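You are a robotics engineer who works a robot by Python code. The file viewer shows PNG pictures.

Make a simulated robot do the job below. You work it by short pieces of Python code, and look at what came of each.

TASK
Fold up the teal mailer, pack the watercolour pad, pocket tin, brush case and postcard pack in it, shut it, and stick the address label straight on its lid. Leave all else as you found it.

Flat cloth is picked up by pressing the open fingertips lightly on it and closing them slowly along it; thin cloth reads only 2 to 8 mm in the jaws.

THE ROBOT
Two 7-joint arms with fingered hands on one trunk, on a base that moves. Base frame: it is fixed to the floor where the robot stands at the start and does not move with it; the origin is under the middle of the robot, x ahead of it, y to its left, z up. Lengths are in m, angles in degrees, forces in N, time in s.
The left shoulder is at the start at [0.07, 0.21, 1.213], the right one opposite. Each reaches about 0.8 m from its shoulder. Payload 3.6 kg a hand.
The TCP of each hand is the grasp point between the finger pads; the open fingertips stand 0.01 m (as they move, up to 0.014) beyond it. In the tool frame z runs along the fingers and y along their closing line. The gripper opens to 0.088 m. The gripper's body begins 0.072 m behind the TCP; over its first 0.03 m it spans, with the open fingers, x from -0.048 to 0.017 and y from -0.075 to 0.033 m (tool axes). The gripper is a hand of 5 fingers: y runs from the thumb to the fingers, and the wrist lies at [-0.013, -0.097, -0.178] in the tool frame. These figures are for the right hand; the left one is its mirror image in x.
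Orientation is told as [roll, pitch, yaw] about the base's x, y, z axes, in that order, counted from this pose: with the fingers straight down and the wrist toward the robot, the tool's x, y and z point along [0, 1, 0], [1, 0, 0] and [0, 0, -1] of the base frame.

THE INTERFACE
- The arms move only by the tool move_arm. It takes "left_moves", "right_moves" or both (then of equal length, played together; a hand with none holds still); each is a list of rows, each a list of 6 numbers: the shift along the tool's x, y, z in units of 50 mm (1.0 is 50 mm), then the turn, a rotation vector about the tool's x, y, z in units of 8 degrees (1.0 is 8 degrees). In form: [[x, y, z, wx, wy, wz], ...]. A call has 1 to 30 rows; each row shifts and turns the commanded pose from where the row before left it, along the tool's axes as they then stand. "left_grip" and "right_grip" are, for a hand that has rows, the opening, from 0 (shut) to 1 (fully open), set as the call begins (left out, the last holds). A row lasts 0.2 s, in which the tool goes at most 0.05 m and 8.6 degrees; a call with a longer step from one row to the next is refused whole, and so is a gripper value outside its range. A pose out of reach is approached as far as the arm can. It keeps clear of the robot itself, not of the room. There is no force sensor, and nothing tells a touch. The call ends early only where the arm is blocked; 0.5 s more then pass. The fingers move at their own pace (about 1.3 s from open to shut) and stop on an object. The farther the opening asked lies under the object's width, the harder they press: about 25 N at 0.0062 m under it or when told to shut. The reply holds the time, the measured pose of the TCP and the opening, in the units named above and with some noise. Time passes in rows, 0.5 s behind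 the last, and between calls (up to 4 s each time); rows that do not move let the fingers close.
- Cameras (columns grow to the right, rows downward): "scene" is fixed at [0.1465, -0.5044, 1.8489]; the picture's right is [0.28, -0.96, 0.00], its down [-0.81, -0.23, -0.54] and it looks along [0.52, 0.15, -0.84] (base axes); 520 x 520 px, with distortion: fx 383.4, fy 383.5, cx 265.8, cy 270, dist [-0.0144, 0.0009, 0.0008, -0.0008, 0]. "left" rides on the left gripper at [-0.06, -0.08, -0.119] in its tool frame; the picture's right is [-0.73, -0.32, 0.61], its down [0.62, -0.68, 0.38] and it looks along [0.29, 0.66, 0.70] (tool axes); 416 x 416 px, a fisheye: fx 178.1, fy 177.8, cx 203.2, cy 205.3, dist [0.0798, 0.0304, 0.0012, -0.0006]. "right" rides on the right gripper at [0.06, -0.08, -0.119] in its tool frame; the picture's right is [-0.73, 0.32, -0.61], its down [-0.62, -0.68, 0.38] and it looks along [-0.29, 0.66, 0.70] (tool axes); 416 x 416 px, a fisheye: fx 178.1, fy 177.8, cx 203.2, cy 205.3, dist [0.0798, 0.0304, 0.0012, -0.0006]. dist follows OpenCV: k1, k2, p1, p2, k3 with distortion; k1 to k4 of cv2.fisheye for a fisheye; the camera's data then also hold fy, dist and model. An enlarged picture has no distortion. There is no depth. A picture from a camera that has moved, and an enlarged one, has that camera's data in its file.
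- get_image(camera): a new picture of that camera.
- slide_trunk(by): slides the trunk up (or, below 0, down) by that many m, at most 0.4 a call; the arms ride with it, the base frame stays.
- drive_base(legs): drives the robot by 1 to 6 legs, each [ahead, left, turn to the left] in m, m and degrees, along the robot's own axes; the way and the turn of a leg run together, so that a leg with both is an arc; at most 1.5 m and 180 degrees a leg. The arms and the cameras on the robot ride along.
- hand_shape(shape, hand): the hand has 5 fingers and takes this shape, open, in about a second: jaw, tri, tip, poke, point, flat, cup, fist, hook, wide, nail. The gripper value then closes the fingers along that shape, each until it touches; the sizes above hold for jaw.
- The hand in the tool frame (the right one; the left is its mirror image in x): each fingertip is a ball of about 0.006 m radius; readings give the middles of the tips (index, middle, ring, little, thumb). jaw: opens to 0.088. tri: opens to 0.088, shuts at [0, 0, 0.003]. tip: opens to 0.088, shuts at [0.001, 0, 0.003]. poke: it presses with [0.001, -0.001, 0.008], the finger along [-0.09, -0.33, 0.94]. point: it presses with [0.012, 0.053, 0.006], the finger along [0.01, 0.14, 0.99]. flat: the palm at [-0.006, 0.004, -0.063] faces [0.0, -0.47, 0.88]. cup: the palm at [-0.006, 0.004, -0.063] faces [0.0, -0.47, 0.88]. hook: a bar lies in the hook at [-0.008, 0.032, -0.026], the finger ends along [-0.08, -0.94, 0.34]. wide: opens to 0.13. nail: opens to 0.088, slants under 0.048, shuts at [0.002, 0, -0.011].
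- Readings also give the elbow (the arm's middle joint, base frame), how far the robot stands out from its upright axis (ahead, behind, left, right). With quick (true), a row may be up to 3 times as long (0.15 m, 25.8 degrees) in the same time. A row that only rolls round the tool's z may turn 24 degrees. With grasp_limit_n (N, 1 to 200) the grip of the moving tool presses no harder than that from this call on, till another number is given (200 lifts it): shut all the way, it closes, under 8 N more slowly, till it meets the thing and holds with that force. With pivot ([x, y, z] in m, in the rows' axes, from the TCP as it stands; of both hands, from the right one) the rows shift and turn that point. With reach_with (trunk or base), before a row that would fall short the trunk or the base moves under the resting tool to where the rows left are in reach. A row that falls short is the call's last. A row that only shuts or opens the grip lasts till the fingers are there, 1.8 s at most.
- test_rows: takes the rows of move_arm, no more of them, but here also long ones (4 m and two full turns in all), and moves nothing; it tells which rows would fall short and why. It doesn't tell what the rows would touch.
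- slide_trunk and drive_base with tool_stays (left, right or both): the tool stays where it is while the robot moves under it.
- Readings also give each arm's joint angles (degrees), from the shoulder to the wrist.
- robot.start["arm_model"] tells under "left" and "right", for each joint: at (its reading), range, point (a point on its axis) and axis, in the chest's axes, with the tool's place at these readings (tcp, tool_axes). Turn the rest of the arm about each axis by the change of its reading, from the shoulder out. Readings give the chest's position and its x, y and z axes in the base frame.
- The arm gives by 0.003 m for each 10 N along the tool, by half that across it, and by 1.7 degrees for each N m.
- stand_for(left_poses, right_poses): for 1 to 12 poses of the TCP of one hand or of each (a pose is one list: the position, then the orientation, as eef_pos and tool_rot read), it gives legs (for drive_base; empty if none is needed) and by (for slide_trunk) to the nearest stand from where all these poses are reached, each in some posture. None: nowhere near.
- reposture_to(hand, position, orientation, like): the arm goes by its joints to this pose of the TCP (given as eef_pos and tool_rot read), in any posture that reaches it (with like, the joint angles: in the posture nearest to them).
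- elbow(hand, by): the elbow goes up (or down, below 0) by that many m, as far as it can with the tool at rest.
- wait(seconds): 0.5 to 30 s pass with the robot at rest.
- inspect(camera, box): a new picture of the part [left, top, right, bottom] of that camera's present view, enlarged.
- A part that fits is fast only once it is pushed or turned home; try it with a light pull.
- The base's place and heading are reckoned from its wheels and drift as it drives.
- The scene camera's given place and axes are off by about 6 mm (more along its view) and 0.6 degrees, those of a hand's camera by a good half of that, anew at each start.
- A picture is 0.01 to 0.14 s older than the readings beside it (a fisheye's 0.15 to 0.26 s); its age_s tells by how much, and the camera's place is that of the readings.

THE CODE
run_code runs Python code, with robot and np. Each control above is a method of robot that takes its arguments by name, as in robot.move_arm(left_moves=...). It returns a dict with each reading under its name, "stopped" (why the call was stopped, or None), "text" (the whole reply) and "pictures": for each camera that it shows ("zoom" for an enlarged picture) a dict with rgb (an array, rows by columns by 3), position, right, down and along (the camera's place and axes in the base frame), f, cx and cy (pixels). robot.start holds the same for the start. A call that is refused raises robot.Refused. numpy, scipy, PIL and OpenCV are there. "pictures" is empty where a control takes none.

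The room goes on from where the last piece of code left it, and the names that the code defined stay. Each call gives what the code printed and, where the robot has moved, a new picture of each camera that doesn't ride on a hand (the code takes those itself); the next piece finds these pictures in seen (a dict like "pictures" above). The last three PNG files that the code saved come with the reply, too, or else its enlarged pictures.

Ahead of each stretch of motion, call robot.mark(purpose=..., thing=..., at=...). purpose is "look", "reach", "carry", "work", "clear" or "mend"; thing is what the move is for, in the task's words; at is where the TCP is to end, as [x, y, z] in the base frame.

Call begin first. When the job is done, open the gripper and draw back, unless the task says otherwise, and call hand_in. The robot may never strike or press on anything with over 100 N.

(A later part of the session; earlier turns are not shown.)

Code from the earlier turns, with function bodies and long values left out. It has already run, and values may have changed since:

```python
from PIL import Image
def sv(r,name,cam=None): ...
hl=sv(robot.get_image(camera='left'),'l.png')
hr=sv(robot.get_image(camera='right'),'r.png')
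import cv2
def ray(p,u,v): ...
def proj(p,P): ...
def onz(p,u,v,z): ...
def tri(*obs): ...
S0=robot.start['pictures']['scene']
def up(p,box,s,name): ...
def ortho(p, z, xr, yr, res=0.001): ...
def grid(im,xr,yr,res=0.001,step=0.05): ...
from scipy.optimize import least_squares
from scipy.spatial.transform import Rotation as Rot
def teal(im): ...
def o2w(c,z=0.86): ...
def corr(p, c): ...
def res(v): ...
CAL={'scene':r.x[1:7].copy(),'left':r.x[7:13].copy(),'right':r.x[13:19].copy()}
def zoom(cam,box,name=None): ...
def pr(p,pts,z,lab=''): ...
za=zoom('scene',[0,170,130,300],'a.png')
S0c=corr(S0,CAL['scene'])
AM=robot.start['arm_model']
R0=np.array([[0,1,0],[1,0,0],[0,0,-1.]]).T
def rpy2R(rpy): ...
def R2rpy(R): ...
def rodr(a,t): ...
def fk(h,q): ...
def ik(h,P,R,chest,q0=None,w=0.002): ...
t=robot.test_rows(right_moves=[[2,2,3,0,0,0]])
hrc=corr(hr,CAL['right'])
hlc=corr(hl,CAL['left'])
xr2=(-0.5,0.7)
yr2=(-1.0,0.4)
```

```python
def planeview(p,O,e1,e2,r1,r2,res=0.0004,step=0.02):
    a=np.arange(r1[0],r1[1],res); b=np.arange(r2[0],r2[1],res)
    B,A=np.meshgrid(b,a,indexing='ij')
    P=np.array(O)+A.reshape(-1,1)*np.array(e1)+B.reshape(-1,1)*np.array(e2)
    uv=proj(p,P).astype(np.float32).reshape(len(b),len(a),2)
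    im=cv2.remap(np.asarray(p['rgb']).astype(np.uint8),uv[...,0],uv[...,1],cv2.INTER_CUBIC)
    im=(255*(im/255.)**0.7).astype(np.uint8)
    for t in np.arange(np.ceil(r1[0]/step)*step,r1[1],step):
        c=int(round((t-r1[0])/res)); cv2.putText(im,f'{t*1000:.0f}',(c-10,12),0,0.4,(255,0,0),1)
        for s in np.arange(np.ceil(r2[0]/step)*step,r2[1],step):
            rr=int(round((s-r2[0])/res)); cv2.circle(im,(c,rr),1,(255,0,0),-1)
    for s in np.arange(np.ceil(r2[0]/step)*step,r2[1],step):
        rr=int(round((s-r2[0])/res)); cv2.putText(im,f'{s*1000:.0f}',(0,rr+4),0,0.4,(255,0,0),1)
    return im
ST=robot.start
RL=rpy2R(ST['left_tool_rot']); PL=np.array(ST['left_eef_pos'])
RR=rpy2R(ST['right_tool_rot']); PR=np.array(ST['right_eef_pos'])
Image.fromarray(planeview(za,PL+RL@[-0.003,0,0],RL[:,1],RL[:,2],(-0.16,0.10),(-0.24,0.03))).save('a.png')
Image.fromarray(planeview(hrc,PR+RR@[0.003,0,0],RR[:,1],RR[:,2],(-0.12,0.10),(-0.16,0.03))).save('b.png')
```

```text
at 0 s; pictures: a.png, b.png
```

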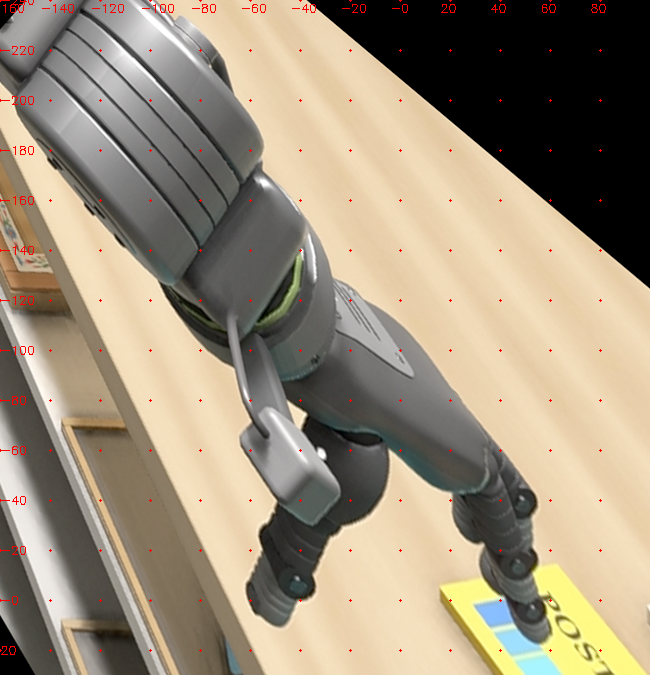

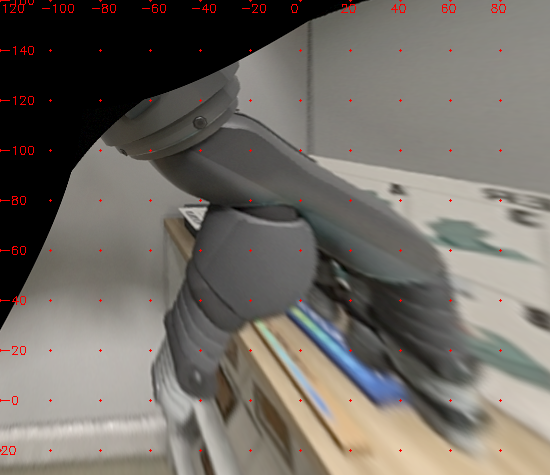

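```python
from scipy.spatial.transform import Slerp
CMD={'left':(PL.copy(),RL.copy()),'right':(PR.copy(),RR.copy())}
LAST=dict(ST)
def ori(yaw=0,pitch=0,roll=0):
    # roll about hand's heading, pitch (neg = fingers forward), then yaw
    return rpy2R([roll,pitch,yaw])
def interp(P0,R0_,wps,dl=0.04,da=7.0):
    out=[];P,R=np.array(P0),np.array(R0_)
    for w in wps:
        P1=np.array(w[0],float); R1=R if w[1] is None else w[1]
        l=w[2] if len(w)>2 else dl
        rv=Rot.from_matrix(R.T@R1).as_rotvec()
        n=max(1,int(np.ceil(max(np.linalg.norm(P1-P)/l,np.degrees(np.linalg.norm(rv))/da)-1e-6)))
        for i in range(1,n+1):
            out.append((P+(P1-P)*i/n,R@Rot.from_rotvec(rv*i/n).as_matrix()))
        P,R=P1,R1
    return out
def torows(P,R,poses):
    rows=[]
    for P1,R1 in poses:
        rows.append([float(x) for x in np.r_[R.T@(P1-P)/0.05,np.degrees(Rot.from_matrix(R.T@R1).as_rotvec())/8]])
        P,R=P1,R1
    return rows
def meas(h,r=None):
    r=r or LAST; return np.array(r[h+'_eef_pos']),rpy2R(r[h+'_tool_rot'])
def tips(h,r=None):
    r=r or LAST; P,R=meas(h,r); return P+np.array(r[h+'_fingertips'])@R.T
def upd(r):
    global LAST
    LAST={k:v for k,v in r.items() if k!='pictures'}
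    return r
def rep(hs=('left','right')):
    for h in hs:
        P,R=meas(h); Pc,Rc=CMD[h]
        print(h,'pos',P,'rpy',LAST[h+'_tool_rot'],'err mm',np.round((P-Pc)*1000,1),'deg',np.round(np.degrees(Rot.from_matrix(R@Rc.T).as_rotvec()),1),'w',LAST[h+'_width'],'q',LAST[h+'_joint angles'])
    print('t',LAST['time_s'],'stopped',LAST['stopped'],'chest',LAST['chest position'],'base',LAST['robot x, y, heading'])
def sync(hs=('left','right')):
    for h in hs: CMD[h]=meas(h)
def go(left=None,right=None,lg=None,rg=None,dl=0.04,da=7.0,show=True,**kw):
    W={'left':left,'right':right}; G={'left':lg,'right':rg}
    PS={h:interp(*CMD[h],W[h],dl,da) for h in W if W[h] is not None}
    n=max(len(v) for v in PS.values())
    for h in PS: PS[h]+= [PS[h][-1]]*(n-len(PS[h]))
    for s in range(0,n,30):
        a=dict(kw)
        for h in PS:
            a[h+'_moves']=torows(*CMD[h],PS[h][s:s+30])
            if G[h] is not None and s==0: a[h+'_grip']=float(G[h])
        r=upd(robot.move_arm(**a))
        for h in PS: CMD[h]=PS[h][s:s+30][-1]
        if r['stopped']:
            print('STOPPED',r['stopped']); print(r['text'][:600]); sync(tuple(PS)); break
    if show: rep(tuple(PS))
    return r
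def test(left=None,right=None,off=(0,0,0)):
    a={}
    W={'left':left,'right':right}
    for h in W:
        if W[h] is not None: a[h+'_moves']=torows(*CMD[h],[(np.array(w[0])-off,w[1]) for w in W[h]])
    return robot.test_rows(**a)['text']
def chk(h,poses,base,zc=1.211,q0=None):
    ch=np.array([base[0]+0.003,base[1]-0.002,zc])
    q=q0 if q0 is not None else ([30,30,-30,80,0,0,0] if h=='left' else [30,30,30,80,0,0,0])
    for P,R in poses:
        q,ep,er=ik(h,np.array(P),R,ch,q)
        _,_,pts=fk(h,q)
        print('  ',np.round(P,3),np.round(R2rpy(R)),'q',np.round(q),'err %.1f %.1f'%(ep,er),'elb',np.round(pts[3]+ch,2),'wr',np.round(pts[5]+ch,2))
for b in ((0.15,-0.1),(0.22,-0.1)):
    print(b)
    chk('right',[([0.535,-0.17,0.86],ori(10,-45)),([0.6,-0.17,0.92],ori(0,0)),([0.63,-0.17,0.91],ori(0,20)),([0.775,-0.305,0.865],ori(88,0)),([0.89,-0.305,0.865],ori(60,-10)),([0.66,-0.40,0.865],ori(88,0)),([1.03,-0.15,0.865],ori(0,-10))],b)
    chk('left',[([0.69,-0.05,0.865],ori(-60,0)),([0.64,-0.05,0.865],ori(-60,0))],b)
print(test(right=[([0.535,-0.17,0.86],ori(10,-45))],off=np.array([0.15,-0.1,0])))
print(test(right=[([0.535,-0.17,0.86],ori(10,-45))],off=np.array([0.22,-0.1,0])))
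```

```text
(0.15, -0.1)
   [ 0.535 -0.17   0.86 ] [  0. -45.  10.] q [-37.  -6. -16. 124.  -9.  -7.  -5.] err 0.0 0.0 elb [ 0.06 -0.27  0.95] wr [ 0.35 -0.22  0.92]
   [ 0.6  -0.17  0.92] [0. 0. 0.] q [ -4. -23. -15. 126. -27. -81.  -2.] err 11.8 6.4 elb [ 0.23 -0.18  0.93] wr [ 0.48 -0.18  1.07]
   [ 0.63 -0.17  0.91] [ 0. 20.  0.] q [  4. -23.  -9. 113. -24. -81.  -1.] err 39.4 20.3 elb [ 0.27 -0.19  0.93] wr [ 0.54 -0.18  1.05]
   [ 0.775 -0.305  0.865] [ 0.  0. 88.] q [ 65.  19. -50.  26.  90. -81. -92.] err 0.0 0.0 elb [ 0.5  -0.39  1.1 ] wr [ 0.78 -0.4   1.04]
   [ 0.89  -0.305  0.865] [  0. -10.  60.] q [ 68.  13. -42.  11.  93. -55. -84.] err 30.0 7.5 elb [ 0.51 -0.36  1.12] wr [ 0.79 -0.4   1.03]
   [ 0.66  -0.4    0.865] [ 0.  0. 88.] q [ 45.  51. -49.  73. 101. -77. -81.] err 0.0 0.0 elb [ 0.38 -0.54  1.08] wr [ 0.67 -0.5   1.04]
   [ 1.03  -0.15   0.865] [  0. -10.   0.] q [ 69.  -6. -64.  11.  25. -21.  43.] err 103.3 11.4 elb [ 0.51 -0.25  1.12] wr [ 0.78 -0.19  1.03]
   [ 0.69  -0.05   0.865] [  0.   0. -60.] q [ 40.  24. -46.  89.  56. -67. -20.] err 0.0 0.0 elb [0.42 0.22 1.  ] wr [0.65 0.04 1.04]
   [ 0.64  -0.05   0.865] [  0.   0. -60.] q [ 34.  29. -46. 102.  53. -68. -13.] err 0.0 0.0 elb [0.39 0.24 0.99] wr [0.6  0.04 1.04]
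(0.22, -0.1)
   [ 0.535 -0.17   0.86 ] [  0. -45.  10.] q [-51.  -5. -17. 128.  -7.   3.  -9.] err 0.0 0.0 elb [ 0.07 -0.28  1.  ] wr [ 0.35 -0.22  0.92]
   [ 0.6  -0.17  0.92] [0. 0. 0.] q [-19. -23. -23. 138. -31. -81.  -3.] err 9.8 5.3 elb [ 0.23 -0.18  0.94] wr [ 0.48 -0.18  1.08]
   [ 0.63 -0.17  0.91] [ 0. 20.  0.] q [-13. -23. -17. 128. -28. -81.  -1.] err 37.7 20.6 elb [ 0.26 -0.18  0.93] wr [ 0.53 -0.18  1.05]
   [ 0.775 -0.305  0.865] [ 0.  0. 88.] q [ 47.  34. -42.  67.  86. -81. -73.] err 0.0 0.0 elb [ 0.5  -0.47  1.05] wr [ 0.78 -0.4   1.04]
   [ 0.89  -0.305  0.865] [  0. -10.  60.] q [ 58.  21. -37.  34.  86. -64. -72.] err 0.0 0.0 elb [ 0.55 -0.4   1.08] wr [ 0.84 -0.42  1.02]
   [ 0.66  -0.4    0.865] [ 0.  0. 88.] q [ 28.  61. -38.  93. 100. -73. -75.] err 0.0 0.0 elb [ 0.39 -0.57  1.08] wr [ 0.67 -0.5   1.04]
   [ 1.03  -0.15   0.865] [  0. -10.   0.] q [ 68.  -8. -51.  11.  17. -27.  37.] err 46.2 6.2 elb [ 0.58 -0.24  1.12] wr [ 0.85 -0.18  1.02]
   [ 0.69  -0.05   0.865] [  0.   0. -60.] q [ 36.  33. -52. 106.  53. -65.  -7.] err 0.0 0.0 elb [0.46 0.26 1.  ] wr [0.65 0.04 1.04]
   [ 0.64  -0.05   0.865] [  0.   0. -60.] q [ 30.  37. -52. 117.  48. -66.  -1.] err 0.0 0.0 elb [0.44 0.28 1.  ] wr [0.6  0.04 1.04]
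right hand would fall short: row 1 (row 1: joint 4 at its end (1 is at the shoulder); short by 0.363 m and 36.0 degrees; another posture of the arm reaches the last pose; with reach_with the robot looks for a place from which the rows are in reach)
right fingertips at the last pose, as now bent (base frame): [[0.418, -0.058, 0.893], [0.422, -0.072, 0.893], [0.422, -0.086, 0.895], [0.412, -0.101, 0.905], [0.35, -0.076, 0.824]]
right hand would fall short: row 1 (row 1: joint 4 at its end (1 is at the shoulder); short by 0.375 m and 37.0 degrees; another posture of the arm reaches the last pose; with reach_with the robot looks for a place from which the rows are in reach)
right fingertips at the last pose, as now bent (base frame): [[0.348, -0.058, 0.893], [0.352, -0.072, 0.893], [0.352, -0.086, 0.895], [0.342, -0.101, 0.905], [0.28, -0.076, 0.824]]
at 0 s; pictures: scene
```

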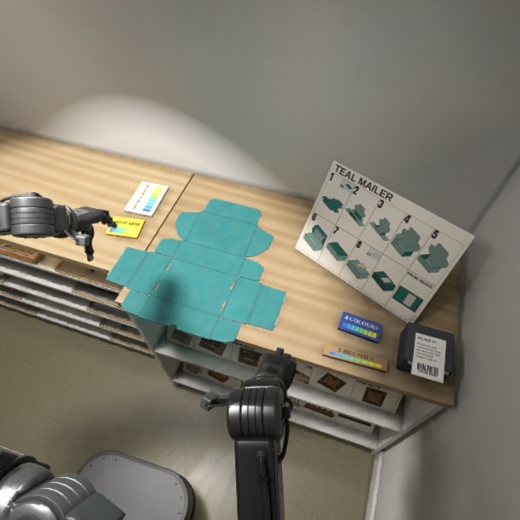

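```python
def zero_axes(h):
    m=AM[h]; R=np.eye(3); ax=[]
    for i in range(7):
        a=np.array(m['axis'][i]); a/=np.linalg.norm(a); ax.append(R@a); R=R@rodr(a,np.radians(-m['at'][i]))
    return np.array(ax)
ZA={h:zero_axes(h) for h in ('left','right')}
Z0={h:fk(h,np.zeros(7)) for h in ('left','right')}
print(ZA)
def sp1(a,p,q):
    p=p-a*(a@p); q=q-a*(a@q); return np.arctan2(a@np.cross(p,q),p@q)
def dec(a1,a2,a3,R):
    p=a3;q=R@a3; d=a1@a2
    al=(d*(a2@p)-a1@q)/(d*d-1); be=(d*(a1@q)-a2@p)/(d*d-1); cr=np.cross(a1,a2)
    g2=(1-al*al-be*be-2*al*be*d)/(cr@cr)
    if g2<0: return []
    out=[]
    for s in (1,-1):
        c=al*a1+be*a2+s*np.sqrt(g2)*cr
        t2=sp1(a2,p,c); t1=sp1(a1,c,q)
        Rr=(rodr(a1,t1)@rodr(a2,t2)).T@R
        out.append(np.degrees([t1,t2,sp1(a3,a2,Rr@a2)]))
    return out
from scipy.optimize import brentq
def sweep(h,P,R,chest,n=72):
    p0,Rz,pts=Z0[h]; A=ZA[h]; S=pts[1];E=pts[3];W=pts[5]
    Wt=np.array(P)-chest+R@(Rz.T@(W-p0)); d=np.linalg.norm(Wt-S)
    f=lambda t: np.linalg.norm(E+rodr(A[3],t)@(W-E)-S)-d
    a,b=np.radians(10),np.radians(144)
    if f(a)*f(b)>0: return []
    t4=brentq(f,a,b); R4=rodr(A[3],t4); v=E+R4@(W-E)-S; v/=np.linalg.norm(v); u=(Wt-S)/d
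    ax=np.cross(v,u); Rr=rodr(ax/np.linalg.norm(ax),np.arctan2(np.linalg.norm(ax),v@u))
    lo,hi=np.array(AM[h]['range']).T; out=[]
    for ps in np.linspace(-np.pi,np.pi,n,endpoint=False):
        Rs=rodr(u,ps)@Rr; Rw=(Rs@R4).T@R@Rz.T
        for qs in dec(A[0],A[1],A[2],Rs):
            for qw in dec(A[4],A[5],A[6],Rw):
                q=np.r_[qs,np.degrees(t4),qw]; mg=min((q-lo).min(),(hi-q).min())
                if mg>-0.5: out.append((mg,q,S+Rs@(E-S)+chest,Wt+chest))
    return out
def chk(h,poses,base,zc=1.211):
    ch=np.array([base[0]+0.003,base[1]-0.002,zc])
    for P,R in poses:
        s=[x for x in sweep(h,P,R,ch) if x[1][5]<25 and x[1][1]<95 and x[1][2]<60]
        if not s: print('  ',np.round(P,3),np.round(R2rpy(R)),'NONE'); continue
        b=max(s,key=lambda x:x[0])
        print('  ',np.round(P,3),np.round(R2rpy(R)),'mg %.0f'%b[0],'q',np.round(b[1]),'elb',np.round(b[2],2),'wr',np.round(b[3],2))
PS_R=[([0.535,-0.17,0.86],ori(10,-45)),([0.6,-0.17,0.92],ori(0,0)),([0.63,-0.17,0.91],ori(0,20)),([0.775,-0.305,0.865],ori(88,0)),([0.89,-0.305,0.865],ori(60,-10)),([0.66,-0.40,0.865],ori(88,0)),([1.03,-0.15,0.865],ori(0,-10))]
for b,zc in (((0.2,-0.1),1.21),((0.2,-0.1),1.3),((0.27,-0.1),1.25)):
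    print(b,zc)
    chk('right',PS_R,b,zc)
    chk('left',[([0.69,-0.05,0.865],ori(-60,0)),([0.64,-0.05,0.865],ori(-60,0))],b,zc)
```

```text
{'left': array([[ 0.    , -1.    ,  0.0014],
       [ 1.    , -0.    ,  0.0021],
       [-0.0022,  0.0014,  1.    ],
       [-0.    , -1.    ,  0.0014],
       [-0.0021,  0.0014,  1.    ],
       [ 0.0001, -1.    ,  0.0014],
       [-0.0022,  0.0014,  1.    ]]), 'right': array([[ 0.    , -1.    ,  0.0014],
       [-1.    ,  0.    , -0.0021],
       [ 0.0021, -0.0014, -1.    ],
       [-0.0001, -1.    ,  0.0014],
       [ 0.002 , -0.0014, -1.    ],
       [-0.0001, -1.    ,  0.0014],
       [ 0.002 , -0.0014, -1.    ]])}
(0.2, -0.1) 1.21
   [ 0.535 -0.17   0.86 ] [  0. -45.  10.] mg 17 q [ -6.  41. -68. 127. -74. -63.  89.] elb [ 0.26 -0.49  0.96] wr [ 0.35 -0.22  0.92]
   [ 0.6  -0.17  0.92] [0. 0. 0.] mg 10 q [ 111.   19. -136.  134.   40.  -68.  132.] elb [ 0.56 -0.39  1.3 ] wr [ 0.5  -0.18  1.1 ]
   [ 0.63 -0.17  0.91] [ 0. 20.  0.] mg 21 q [ 103.   28. -124.  116.   69.  -60.   95.] elb [ 0.55 -0.43  1.26] wr [ 0.6  -0.18  1.11]
   [ 0.775 -0.305  0.865] [ 0.  0. 88.] mg 24 q [  80.   38. -107.   59.  136.  -57.  -86.] elb [ 0.53 -0.48  1.16] wr [ 0.78 -0.4   1.04]
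   [ 0.89  -0.305  0.865] [  0. -10.  60.] NONE
   [ 0.66  -0.4    0.865] [ 0.  0. 88.] mg 29 q [  83.   65. -112.   88.  131.  -52.  -88.] elb [ 0.42 -0.58  1.18] wr [ 0.67 -0.5   1.04]
   [ 1.03  -0.15   0.865] [  0. -10.   0.] NONE
   [ 0.69  -0.05   0.865] [  0.   0. -60.] mg 42 q [  75.   39. -101.  102.   67.  -36.   10.] elb [0.52 0.28 1.14] wr [0.65 0.04 1.04]
   [ 0.64  -0.05   0.865] [  0.   0. -60.] mg 31 q [ 57.  44. -82. 113.  55. -49.  12.] elb [0.47 0.3  1.08] wr [0.6  0.04 1.04]
(0.2, -0.1) 1.3
   [ 0.535 -0.17   0.86 ] [  0. -45.  10.] mg 37 q [-23.  26. -46. 107. -97. -41. 107.] elb [ 0.18 -0.43  1.03] wr [ 0.35 -0.22  0.92]
   [ 0.6  -0.17  0.92] [0. 0. 0.] mg 9 q [  91.   20. -136.  124.   26.  -72.  130.] elb [ 0.57 -0.4   1.29] wr [ 0.5  -0.18  1.1 ]
   [ 0.63 -0.17  0.91] [ 0. 20.  0.] mg 22 q [  89.   25. -125.  107.   56.  -57.   98.] elb [ 0.56 -0.42  1.28] wr [ 0.6  -0.18  1.11]
   [ 0.775 -0.305  0.865] [ 0.  0. 88.] mg 23 q [  68.   28. -105.   40.  141.  -57.  -99.] elb [ 0.53 -0.43  1.19] wr [ 0.78 -0.4   1.04]
   [ 0.89  -0.305  0.865] [  0. -10.  60.] NONE
   [ 0.66  -0.4    0.865] [ 0.  0. 88.] mg 30 q [ 61.  58. -97.  75. 128. -51. -96.] elb [ 0.43 -0.55  1.21] wr [ 0.67 -0.5   1.04]
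   [ 1.03  -0.15   0.865] [  0. -10.   0.] NONE
   [ 0.69  -0.05   0.865] [  0.   0. -60.] mg 49 q [ 59.  35. -95.  89.  62. -32.   2.] elb [0.5  0.26 1.16] wr [0.65 0.04 1.04]
   [ 0.64  -0.05   0.865] [  0.   0. -60.] mg 43 q [ 52.  39. -90. 101.  49. -37.  11.] elb [0.47 0.28 1.14] wr [0.6  0.04 1.04]
(0.27, -0.1) 1.25
   [ 0.535 -0.17   0.86 ] [  0. -45.  10.] mg 23 q [-27.  36. -58. 121. -95. -55. 100.] elb [ 0.24 -0.47  1.01] wr [ 0.35 -0.22  0.92]
   [ 0.6  -0.17  0.92] [0. 0. 0.] mg 2 q [ 104.    8. -143.  140.   32.  -79.  150.] elb [ 0.64 -0.33  1.31] wr [ 0.5  -0.18  1.1 ]
   [ 0.63 -0.17  0.91] [ 0. 20.  0.] mg 17 q [ 100.   25. -130.  126.   55.  -61.  113.] elb [ 0.63 -0.42  1.28] wr [ 0.6  -0.18  1.11]
   [ 0.775 -0.305  0.865] [ 0.  0. 88.] mg 35 q [  76.   48. -108.   79.  129.  -45.  -81.] elb [ 0.56 -0.52  1.19] wr [ 0.78 -0.4   1.04]
   [ 0.89  -0.305  0.865] [  0. -10.  60.] mg 39 q [ 62.  38. -83.  55. 125. -42. -71.] elb [ 0.57 -0.48  1.13] wr [ 0.84 -0.42  1.02]
   [ 0.66  -0.4    0.865] [ 0.  0. 88.] mg 35 q [  76.   73. -112.   99.  125.  -44.  -88.] elb [ 0.45 -0.6   1.21] wr [ 0.67 -0.5   1.04]
   [ 1.03  -0.15   0.865] [  0. -10.   0.] NONE
   [ 0.69  -0.05   0.865] [  0.   0. -60.] mg 32 q [ 45.  43. -76. 112.  48. -49.   9.] elb [0.52 0.3  1.08] wr [0.65 0.04 1.04]
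   [ 0.64  -0.05   0.865] [  0.   0. -60.] mg 22 q [ 29.  43. -64. 122.  40. -57.   8.] elb [0.47 0.3  1.04] wr [0.6  0.04 1.04]
at 0 s; pictures: none, as the robot has not moved
```

```python
robot.mark(purpose='reach',thing='teal mailer',at=[0.50,-0.20,0.85])
r=upd(robot.hand_shape(shape='nail',hand='right'))
print(np.array(r['right_fingertips']),r['right_width'])
def shot(cam,name=None):
    p=dict(list(robot.get_image(camera=cam)['pictures'].values())[0])
    if name: Image.fromarray(np.asarray(p['rgb']).astype(np.uint8)).save(name)
    p['cam']=cam; p['raw']=dict(p)
    return corr(p,CAL[cam])
h1=shot('right','a.png')
P,R=meas('right')
Image.fromarray(planeview(h1,P+R@[0.003,0,0],R[:,1],R[:,2],(-0.12,0.10),(-0.16,0.03))).save('b.png')
zz=zoom('right',[150,150,330,330],'c.png')
```

```text
[[ 0.0004  0.0488  0.0012]
 [-0.0081 -0.003  -0.0353]
 [-0.0209 -0.0062 -0.0416]
 [-0.0316 -0.0075 -0.0471]
 [ 0.0004 -0.0494  0.0015]] 0.0878
at 1 s; pictures: scene, a.png, b.png, c.png
```

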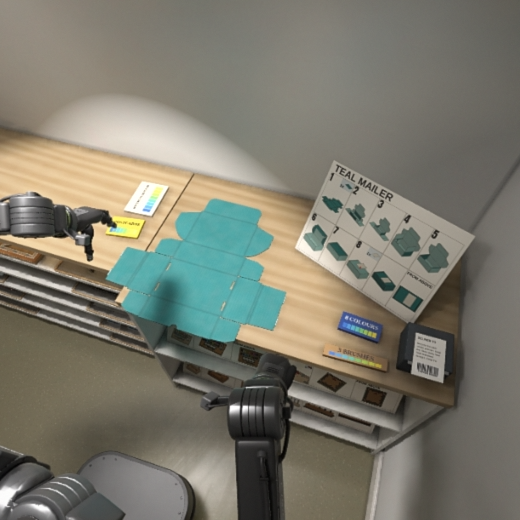

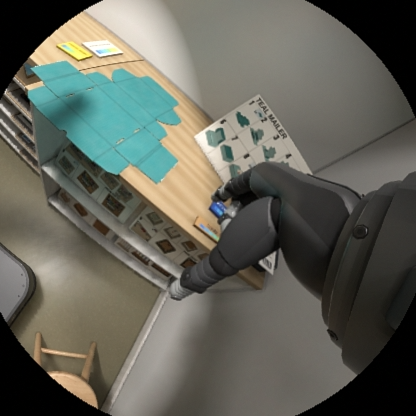

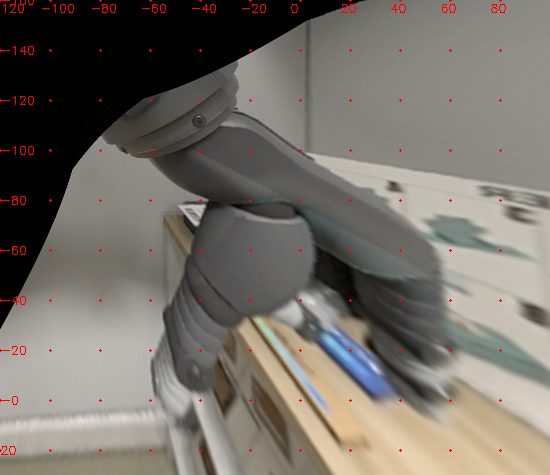

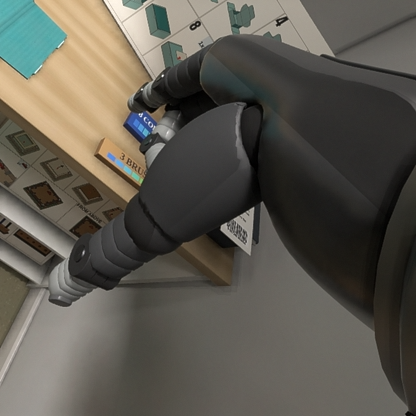

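```python
BO=np.array([0.6691,-0.1249,0.861]); BYAW=-2.05
def B(u,v,w=0.0): 
    c,s=np.cos(np.radians(BYAW)),np.sin(np.radians(BYAW))
    return BO+np.array([c*u-s*v,s*u+c*v,w])
def ob(yaw=0,pitch=0,roll=0): return ori(yaw+BYAW,pitch,roll)
IDX=np.array([0.0004,0.049,0.0012])
def at(pt,R,off): return (np.array(pt)-R@np.array(off),R)
def frontarc(phi,r=0.062,v=-0.045,g=0.0075):
    f=np.radians(phi)
    return B(-0.073-r*np.cos(f)-g*np.sin(f),v,0.001+r*np.sin(f)-g*np.cos(f))
def fpitch(phi): return np.interp(phi,[0,30,90,130],[-60,-55,-25,-15])
arc=[at(frontarc(p),ob(25,fpitch(p)),IDX) for p in (0,30,60,90,120)]
pre=at(B(-0.19,-0.065,0.0),ob(25,-58),IDX)
for b,zc in (((0.15,-0.05),1.21),((0.15,-0.05),1.27)):
    print(b,zc); chk('right',[pre]+arc,b,zc); chk('left',[(B(0,0.045,0.01),ob(-70,0))],b,zc)
```

```text
(0.15, -0.05) 1.21
   [ 0.452 -0.194  0.82 ] [  0. -58.  23.] mg 32 q [ -26.   49.  -47.  112. -121.  -49.  140.] elb [ 0.14 -0.48  1.01] wr [ 0.27 -0.28  0.83]
   [ 0.509 -0.175  0.813] [  0. -60.  23.] mg 33 q [ -13.   45.  -53.  106. -117.  -48.  139.] elb [ 0.19 -0.46  0.98] wr [ 0.33 -0.27  0.82]
   [ 0.511 -0.177  0.847] [  0. -55.  23.] mg 26 q [  2.  56. -71. 118. -94. -53. 124.] elb [ 0.24 -0.5   1.02] wr [ 0.33 -0.27  0.87]
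   [ 0.522 -0.181  0.881] [ -0. -40.  23.] mg 10 q [  63.   59. -130.  134.  -56.  -70.  115.] elb [ 0.37 -0.51  1.11] wr [ 0.35 -0.27  0.96]
   [ 0.546 -0.185  0.904] [ -0. -25.  23.] mg 4 q [  88.   56. -140.  140.  -25.  -63.  110.] elb [ 0.41 -0.51  1.18] wr [ 0.4  -0.26  1.02]
   [ 0.576 -0.187  0.906] [  0. -17.  23.] mg 8 q [  95.   54. -137.  136.   -7.  -54.  105.] elb [ 0.42 -0.5   1.21] wr [ 0.45 -0.26  1.05]
   [ 0.671 -0.08   0.871] [  0.   0. -72.] mg 44 q [  77.   23. -101.   84.   87.  -37.  -13.] elb [0.51 0.25 1.14] wr [0.65 0.02 1.05]
(0.15, -0.05) 1.27
   [ 0.452 -0.194  0.82 ] [  0. -58.  23.] mg 24 q [ -20.   44.  -53.   96. -127.  -55.  148.] elb [ 0.16 -0.46  1.04] wr [ 0.27 -0.28  0.83]
   [ 0.509 -0.175  0.813] [  0. -60.  23.] mg 24 q [  -5.   41.  -63.   90. -119.  -57.  147.] elb [ 0.21 -0.44  1.02] wr [ 0.33 -0.27  0.82]
   [ 0.511 -0.177  0.847] [  0. -55.  23.] mg 34 q [ -12.   45.  -53.  104. -113.  -44.  138.] elb [ 0.19 -0.46  1.04] wr [ 0.33 -0.27  0.87]
   [ 0.522 -0.181  0.881] [ -0. -40.  23.] mg 22 q [ 31.  59. -99. 122. -66. -57. 114.] elb [ 0.31 -0.51  1.11] wr [ 0.35 -0.27  0.96]
   [ 0.546 -0.185  0.904] [ -0. -25.  23.] mg 14 q [  69.   56. -128.  130.  -33.  -60.  110.] elb [ 0.39 -0.5   1.19] wr [ 0.4  -0.26  1.02]
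   [ 0.576 -0.187  0.906] [  0. -17.  23.] mg 17 q [  76.   54. -126.  127.  -16.  -53.  103.] elb [ 0.41 -0.5   1.21] wr [ 0.45 -0.26  1.05]
   [ 0.671 -0.08   0.871] [  0.   0. -72.] mg 43 q [ 67.  20. -96.  76.  84. -36. -20.] elb [0.49 0.24 1.15] wr [0.65 0.02 1.05]
at 1 s; pictures: none, as the robot has not moved
```

```python
pre=at(B(-0.20,-0.07,0.02),ob(25,-55),IDX)
off=np.array([0.15,-0.05,0])
ch=np.array([0.003,-0.002,1.281])
s=[x for x in sweep('right',pre[0]-off,pre[1],ch) if x[1][5]<25 and x[1][1]<95 and x[1][2]<60]
b=max(s,key=lambda x:x[0]); print(b); qt=b[1]
q0=np.array(LAST['right_joint angles'])
for t in np.linspace(0,1,6):
    p,R,pts=fk('right',q0+(qt-q0)*t); print(p+ch,pts[3]+ch,pts[5]+ch)
```

```text
(np.float64(27.482992360522474), array([ -24.2541,   46.2858,  -49.7786,  102.3945, -124.2643,  -51.5267,
        144.517 ]), array([-0.0057, -0.4172,  1.0661]), array([ 0.1096, -0.2395,  0.8642]))
[ 0.3621 -0.4374  1.2083] [ 0.0116 -0.5117  1.2532] [ 0.2649 -0.4502  1.3861]
[ 0.3737 -0.5596  1.1031] [-0.0008 -0.5033  1.2171] [ 0.2864 -0.4804  1.2684]
[ 0.3623 -0.6142  1.0166] [-0.0095 -0.4891  1.1769] [ 0.2798 -0.4722  1.1359]
[ 0.3745 -0.5631  0.9457] [-0.0135 -0.469   1.1362] [ 0.2467 -0.4198  1.0117]
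[ 0.3803 -0.3914  0.88  ] [-0.0123 -0.4442  1.0985] [ 0.1892 -0.3338  0.9171]
[ 0.2901 -0.1494  0.8415] [-0.0057 -0.4172  1.0661] [ 0.1096 -0.2396  0.8641]
at 1 s; pictures: none, as the robot has not moved
```

```python
robot.mark(purpose='reach',thing='teal mailer',at=[float(x) for x in pre[0]])
upd(robot.slide_trunk(by=0.07))
r=upd(robot.reposture_to(hand='right',position=[float(x) for x in pre[0]-off],orientation=[float(x) for x in R2rpy(pre[1])],like=[float(x) for x in qt]))
print(r['stopped'])
r=upd(robot.drive_base(legs=[[0.15,-0.05,0]]))
sync(); rep(); print(r['text'][-500:])
hl=shot('left','a.png'); hr=shot('right','b.png')
```

```text
None
left pos [ 0.719  -0.0357  1.2289] rpy [0.2, 0.2, 0.1] err mm [0. 0. 0.] deg [0. 0. 0.] w 0.0877 q [110.7, 21.1, -94.4, 92.9, 74.1, -80.9, 73.6]
right pos [ 0.4443 -0.1995  0.8406] rpy [0.6, -54.7, 22.4] err mm [0. 0. 0.] deg [0. 0. 0.] w 0.0878 q [-22.8, 46.9, -51.7, 102.1, -122.9, -52.7, 143.9]
t 9.3 stopped None chest [0.156, -0.0514, 1.283] base [0.1547, -0.0508, -0.1]
04, 0.0488, 0.0012], [-0.0074, -0.0028, -0.0394], [-0.0207, -0.0053, -0.0462], [-0.0309, -0.0068, -0.0522], [0.0004, -0.0494, 0.0015]]
right_joint angles: [-22.8, 46.9, -51.7, 102.1, -122.9, -52.7, 143.9]
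right_elbow: [0.1471, -0.4677, 1.0681]
trunk travel left (down, up): [-0.819, 0.121]
robot x, y, heading: [0.1547, -0.0508, -0.1]
stands out: [0.631, 0.267, 0.354, 0.498]
chest position: [0.156, -0.0514, 1.283]
chest axes: [[1.0, -0.0005, -0.0031], [0.0005, 1.0, 0.0012], [0.0031, -0.0012, 1.0]]
at 9 s; pictures: scene, a.png, b.png
```

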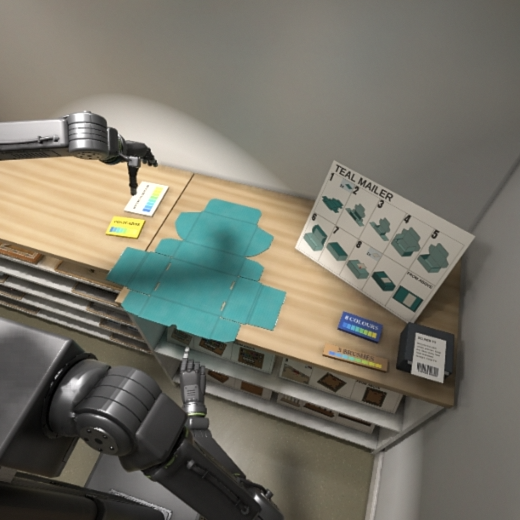

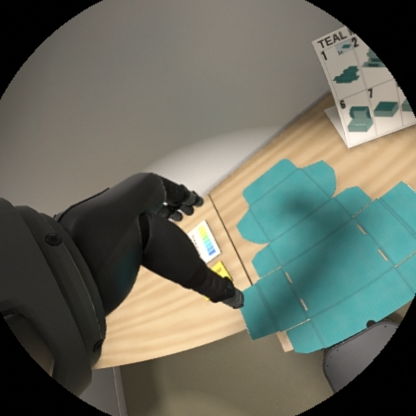

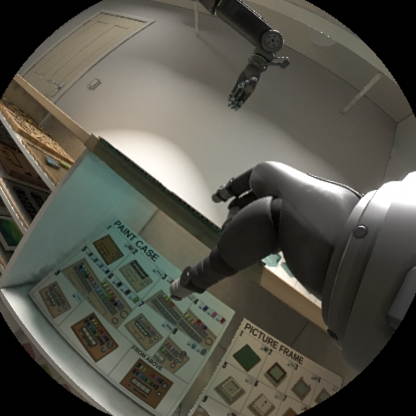

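```python
def W2B(P):
    c,s=np.cos(np.radians(BYAW)),np.sin(np.radians(BYAW)); d=np.array(P)-BO
    return np.stack([c*d[...,0]+s*d[...,1],-s*d[...,0]+c*d[...,1],d[...,2]],-1)
def flat_lines(w=0.0017):
    L=[[(-.073,-.111),(.073,-.111),(.073,.111),(-.073,.111),(-.073,-.111)],[(-.145,-.11),(-.145,.11)],[(.146,-.11),(.146,.11)],[(.284,-.102),(.284,.102)],[(.352,-.08),(.352,.08)]]
    for s in (1,-1):
        L+=[[(-.072,s*.111),(-.072,s*.188),(.072,s*.188),(.072,s*.111)],[(-.067,s*.194),(-.0645,s*.267),(.0645,s*.267),(.067,s*.194)],[(-.145,s*.11),(-.141,s*.153),(-.128,s*.176),(-.079,s*.176),(-.075,s*.11)],[(.145,s*.11),(.141,s*.153),(.128,s*.176),(.079,s*.176),(.075,s*.11)],[(.146,s*.102),(.17,s*.145),(.208,s*.167),(.253,s*.167),(.28,s*.102)]]
    return [np.array([B(u,v,w) for u,v in l]) for l in L]
def overlay(p,lines,name,s=2,box=None,col=(255,0,0),pts=None,gam=1.0):
    im=np.asarray(p['rgb']).astype(np.uint8)
    if gam!=1: im=(255*(im/255.)**gam).astype(np.uint8)
    im=cv2.resize(im,None,fx=s,fy=s,interpolation=cv2.INTER_CUBIC)
    for l in lines:
        l=np.array(l); d=np.concatenate([np.linspace(l[i],l[i+1],12) for i in range(len(l)-1)])
        uv=(proj(p,d)+0.5)*s-0.5
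        if np.abs(uv).max()<2e4: cv2.polylines(im,[np.round(uv*16).astype(np.int32)],False,col,1,cv2.LINE_AA,4)
    if pts is not None:
        for q in (proj(p,pts)+0.5)*s-0.5:
            if np.abs(q).max()<2e4: cv2.circle(im,(int(round(q[0])),int(round(q[1]))),3,(255,255,0),-1)
    if box: im=im[box[1]*s:box[3]*s,box[0]*s:box[2]*s]
    Image.fromarray(im).save(name)
overlay(hl,flat_lines(),'a.png',4,(210,140,416,360))
overlay(hr,flat_lines()[1:2]+flat_lines()[7:8]+flat_lines()[12:13],'b.png',4,(60,110,300,300),gam=0.6,pts=tips('right')[[0,4]])
zs=zoom('scene',[140,300,240,400]); overlay(zs,flat_lines(),'c.png',1,pts=tips('right')[[0,4]])
```

```text
at 9 s; pictures: a.png, b.png, c.png
```

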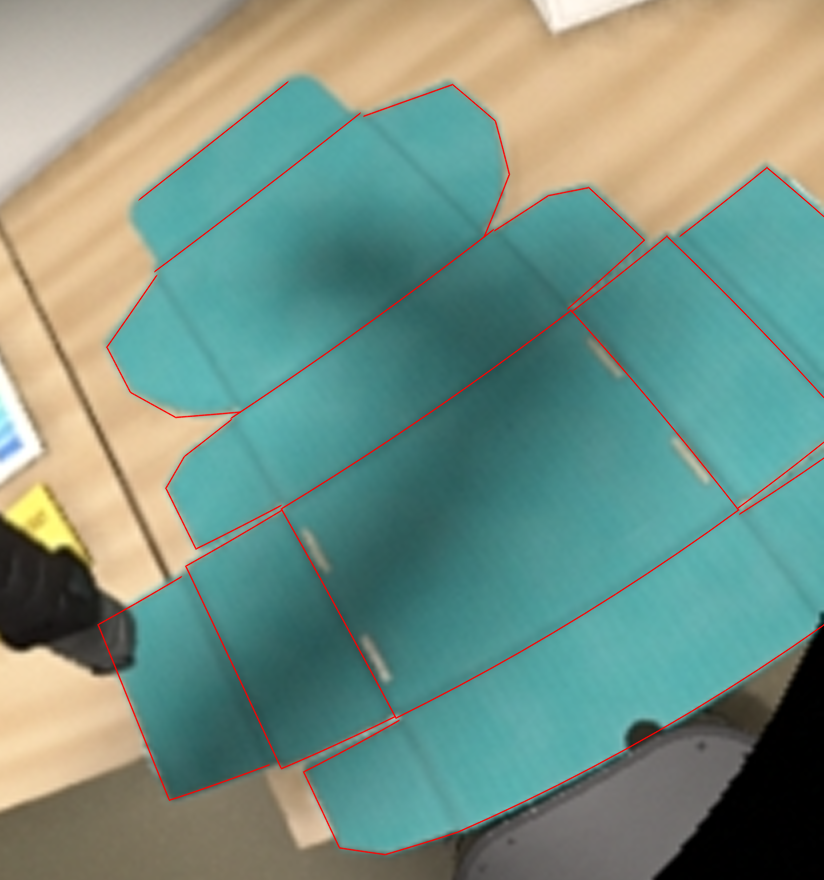

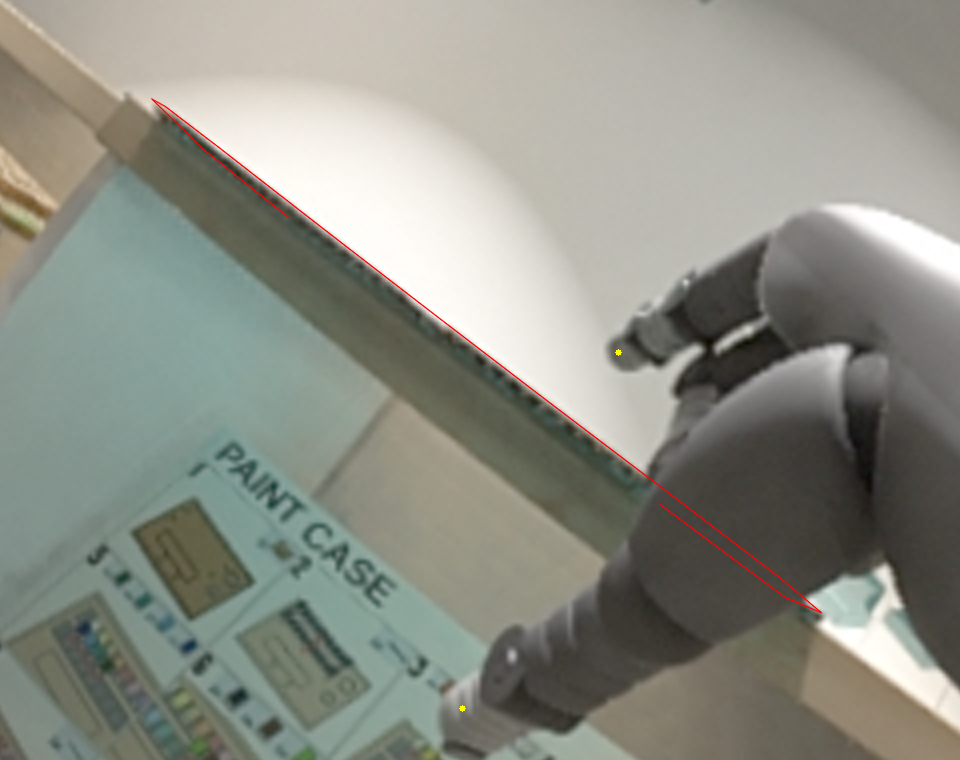

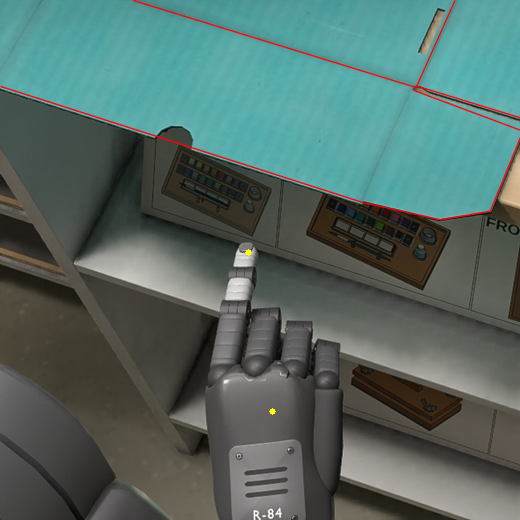

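```python
BO[2]=0.860
def mark(p,t,at_): robot.mark(purpose=p,thing=t,at=[round(float(x),4) for x in at_])
mark('reach','teal mailer',B(0,0.04,0.012))
RH=ob(-70,0)
print(test(left=[(B(0,0.04,0.10),RH),(B(0,0.04,0.02),RH)])[:300])
go(left=[(B(0.01,0.05,0.10),RH),(B(0,0.04,0.024),RH,0.03)],
   right=[at(B(-0.17,-0.06,-0.014),ob(25,-60),IDX)+(0.008,),at(B(-0.135,-0.045,-0.014),ob(25,-60),IDX)+(0.008,)],lg=0.7)
print(W2B(tips('left'))); print(W2B(tips('right')))
```

```text
every row is in reach
left fingertips at the last pose, as now bent (base frame): [[0.678, -0.133, 0.878], [0.692, -0.13, 0.877], [0.705, -0.126, 0.88], [0.717, -0.12, 0.896], [0.653, -0.038, 0.879]]
left pos [ 0.6667 -0.084   0.8838] rpy [-0.1, 0.0, -72.0] err mm [-3.8  0.9 -0.2] deg [-0.   0.1  0. ] w 0.0628 q [73.0, 19.6, -106.0, 78.1, 88.2, -29.7, -16.0]
right pos [ 0.5066 -0.1753  0.8065] rpy [-0.3, -60.2, 23.0] err mm [-2.6  0.1  2.3] deg [-0.1 -0.2 -0.2] w 0.0878 q [-9.5, 36.2, -55.6, 84.4, -128.5, -55.1, 152.4]
t 13.6 stopped None chest [0.1534, -0.0516, 1.2823] base [0.1546, -0.0508, -0.1]
[[ 0.0046  0.0041  0.02  ]
 [ 0.0173  0.0091  0.0207]
 [ 0.0297  0.0138  0.0234]
 [ 0.0429  0.0174  0.0343]
 [-0.0169  0.076   0.0218]]
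[[-0.1378 -0.0451 -0.0118]
 [-0.1898 -0.0778 -0.0363]
 [-0.1907 -0.0928 -0.0351]
 [-0.1919 -0.1046 -0.0334]
 [-0.1818 -0.0657 -0.0971]]
at 14 s; pictures: scene
```

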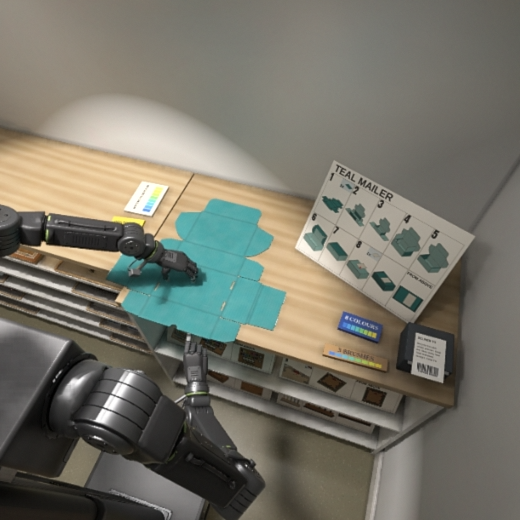

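```python
r=robot.get_image(camera='right'); print([k for k in r.keys()])
sync()
P,R=CMD['left']
mark('work','teal mailer',B(0,0.04,0.009))
R2=ob(-70,-1.2)
t0=np.array(LAST['left_fingertips']); print((t0@R2.T)[:,2])
go(left=[(B(0,0.04,0.0095),R2,0.008)])
print(W2B(tips('left'))); print(np.array(LAST['left_fingertips'])-t0)
```

```text
['stopped', 'text', 'taken', 'pictures']
[-0.003  -0.0023  0.0004  0.0114 -0.0028]
left pos [ 0.6715 -0.0869  0.8716] rpy [0.1, -1.2, -72.0] err mm [ 1.  -2.   2.1] deg [ 0.  -0.1  0.1] w 0.0628 q [70.7, 18.7, -104.8, 75.0, 89.6, -28.5, -19.9]
t 14.6 stopped None chest [0.1533, -0.0512, 1.2821] base [0.1546, -0.0508, -0.1]
[[ 0.0096  0.0013  0.0086]
 [ 0.0222  0.0063  0.0093]
 [ 0.0346  0.011   0.012 ]
 [ 0.0477  0.0149  0.0231]
 [-0.0125  0.0727  0.0091]]
[[ 0.      0.      0.    ]
 [ 0.      0.      0.    ]
 [ 0.      0.      0.    ]
 [ 0.      0.      0.    ]
 [-0.0007  0.0004 -0.0003]]
at 15 s; pictures: scene
```

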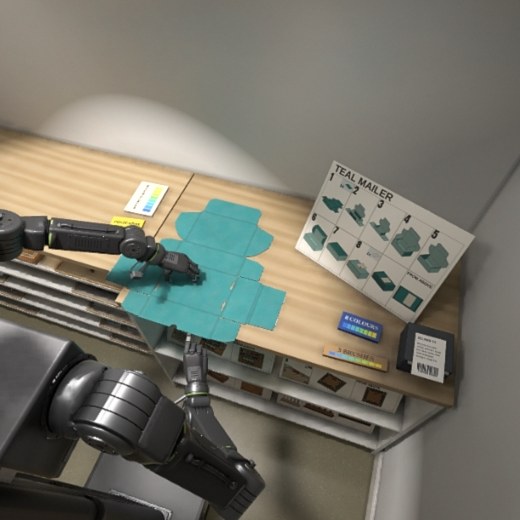

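```python
w=[at(frontarc(p),ob(25,fpitch(p)),IDX) for p in range(0,106,7)]
mark('work','teal mailer front wall',w[-1][0])
go(right=w)
hl1=shot('left','a.png'); print(W2B(tips('right'))[0],frontarc(105))
go(right=[at(frontarc(p),ob(25,fpitch(105)),IDX) for p in (90,75,60)])
hl=shot('left','b.png'); hr=shot('right','c.png')
```

```text
right pos [ 0.5633 -0.1852  0.9032] rpy [-0.1, -21.3, 23.3] err mm [ 2.3  0.7 -3. ] deg [-0.1 -0.1  0.3] w 0.0869 q [5.1, 53.5, -50.2, 127.0, -11.4, -42.3, 58.7]
t 18.5 stopped None chest [0.1539, -0.0502, 1.2834] base [0.1546, -0.0508, -0.1]
[-0.0623 -0.044   0.0598] [ 0.6033 -0.1676  0.9228]
right pos [ 0.5175 -0.1849  0.8953] rpy [-0.1, -21.5, 23.2] err mm [ 2.7 -0.6  1. ] deg [ 0.  -0.3  0.2] w 0.0869 q [-5.0, 54.6, -48.6, 131.0, -21.5, -42.4, 62.8]
t 19.7 stopped None chest [0.1538, -0.0502, 1.2833] base [0.1546, -0.0508, -0.1]
at 20 s; pictures: scene, a.png, b.png, c.png
```

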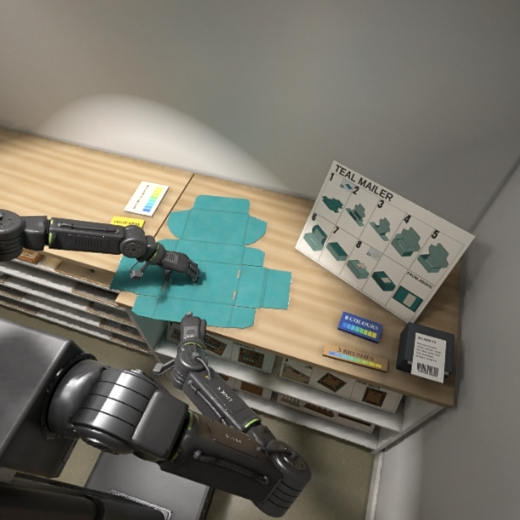

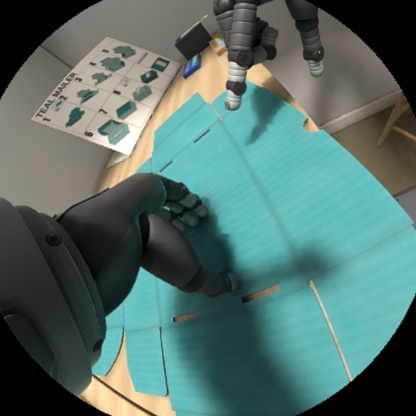

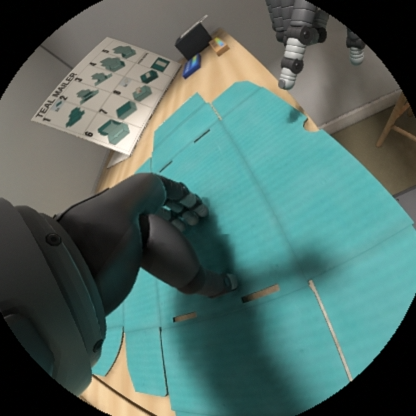

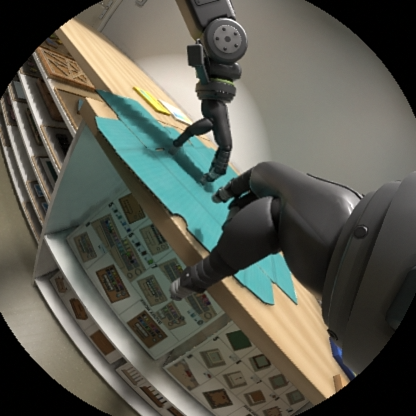

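```python
zs=zoom('scene',[100,170,300,370])
xr=(0.45,1.1);yr=(-0.5,0.3)
Image.fromarray(grid(ortho(zs,0.862,xr,yr),xr,yr)).save('a.png')
z2=zoom('right',[90,100,260,270],'b.png')
z3=zoom('left',[230,70,400,240],'c.png')
print(W2B(tips('left')), LAST['left_eef_pos'])
```

```text
[[ 0.0098  0.0042  0.0109]
 [ 0.0233  0.0083  0.0105]
 [ 0.0357  0.0135  0.0134]
 [ 0.0487  0.0173  0.0244]
 [-0.0101  0.0751  0.0106]] [0.6726, -0.0845, 0.8731]
at 20 s; pictures: a.png, b.png, c.png
```

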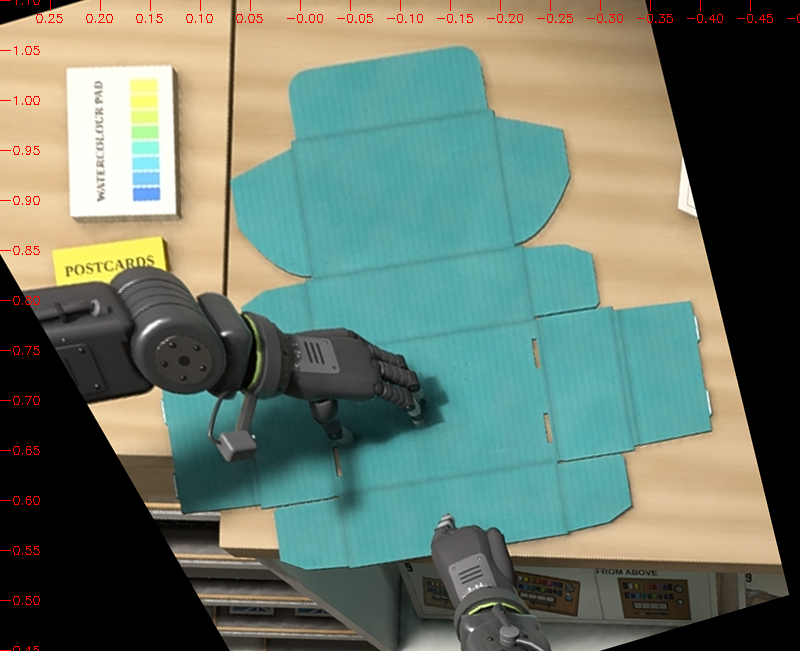

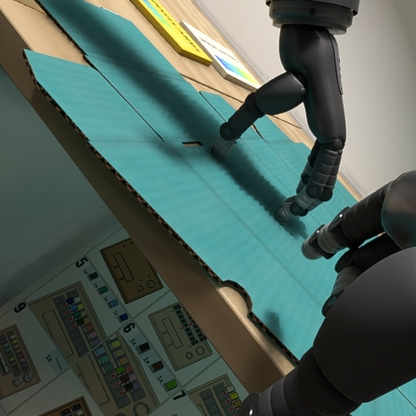

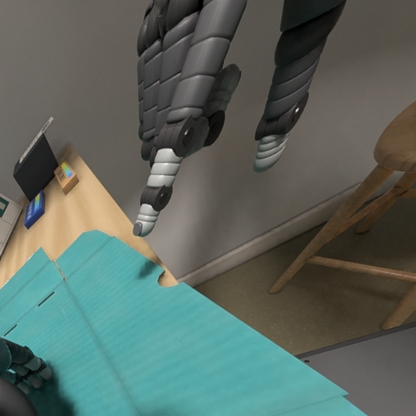

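```python
A=[]
for i in range(4):
    r=upd(robot.wait(seconds=0.5)); A.append(r['left_eef_pos']+r['left_tool_rot']+r['right_eef_pos']+r['right_tool_rot']+r['chest position'])
print(np.array(A)); print(CMD['left'][0],CMD['right'][0])
T=tips('left')
c=proj(hr,T[[0,4]]); print(c)
za=zoom('right',[c[0,0]-35,c[0,1]-35,c[0,0]+35,c[0,1]+35]); overlay(za,[],'a.png',2,pts=np.r_[T,T*[1,1,0]+[0,0,0.862]],gam=0.7)
zb=zoom('right',[c[1,0]-35,c[1,1]-35,c[1,0]+35,c[1,1]+35]); overlay(zb,[],'b.png',2,pts=np.r_[T,T*[1,1,0]+[0,0,0.862]],gam=0.7)
```

```text
[[  0.6728  -0.0846   0.8733   0.2     -0.9    -72.       0.5172  -0.1849
    0.895   -0.1    -21.4     23.2      0.1538  -0.0504   1.2833]
 [  0.6728  -0.0847   0.8732   0.2     -0.9    -72.       0.5173  -0.185
    0.895   -0.1    -21.4     23.2      0.1539  -0.0505   1.2833]
 [  0.6727  -0.0847   0.8732   0.1     -0.9    -72.       0.5173  -0.185
    0.895   -0.1    -21.4     23.2      0.1539  -0.0504   1.2833]
 [  0.6727  -0.0847   0.8732   0.1     -0.9    -72.       0.5173  -0.185
    0.895   -0.1    -21.4     23.2      0.1539  -0.0504   1.2833]]
[ 0.6705 -0.0849  0.8695] [ 0.5148 -0.1843  0.8943]
[[202.9776 181.2022]
 [172.9309 151.9985]]
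at 22 s; pictures: scene, a.png, b.png
```

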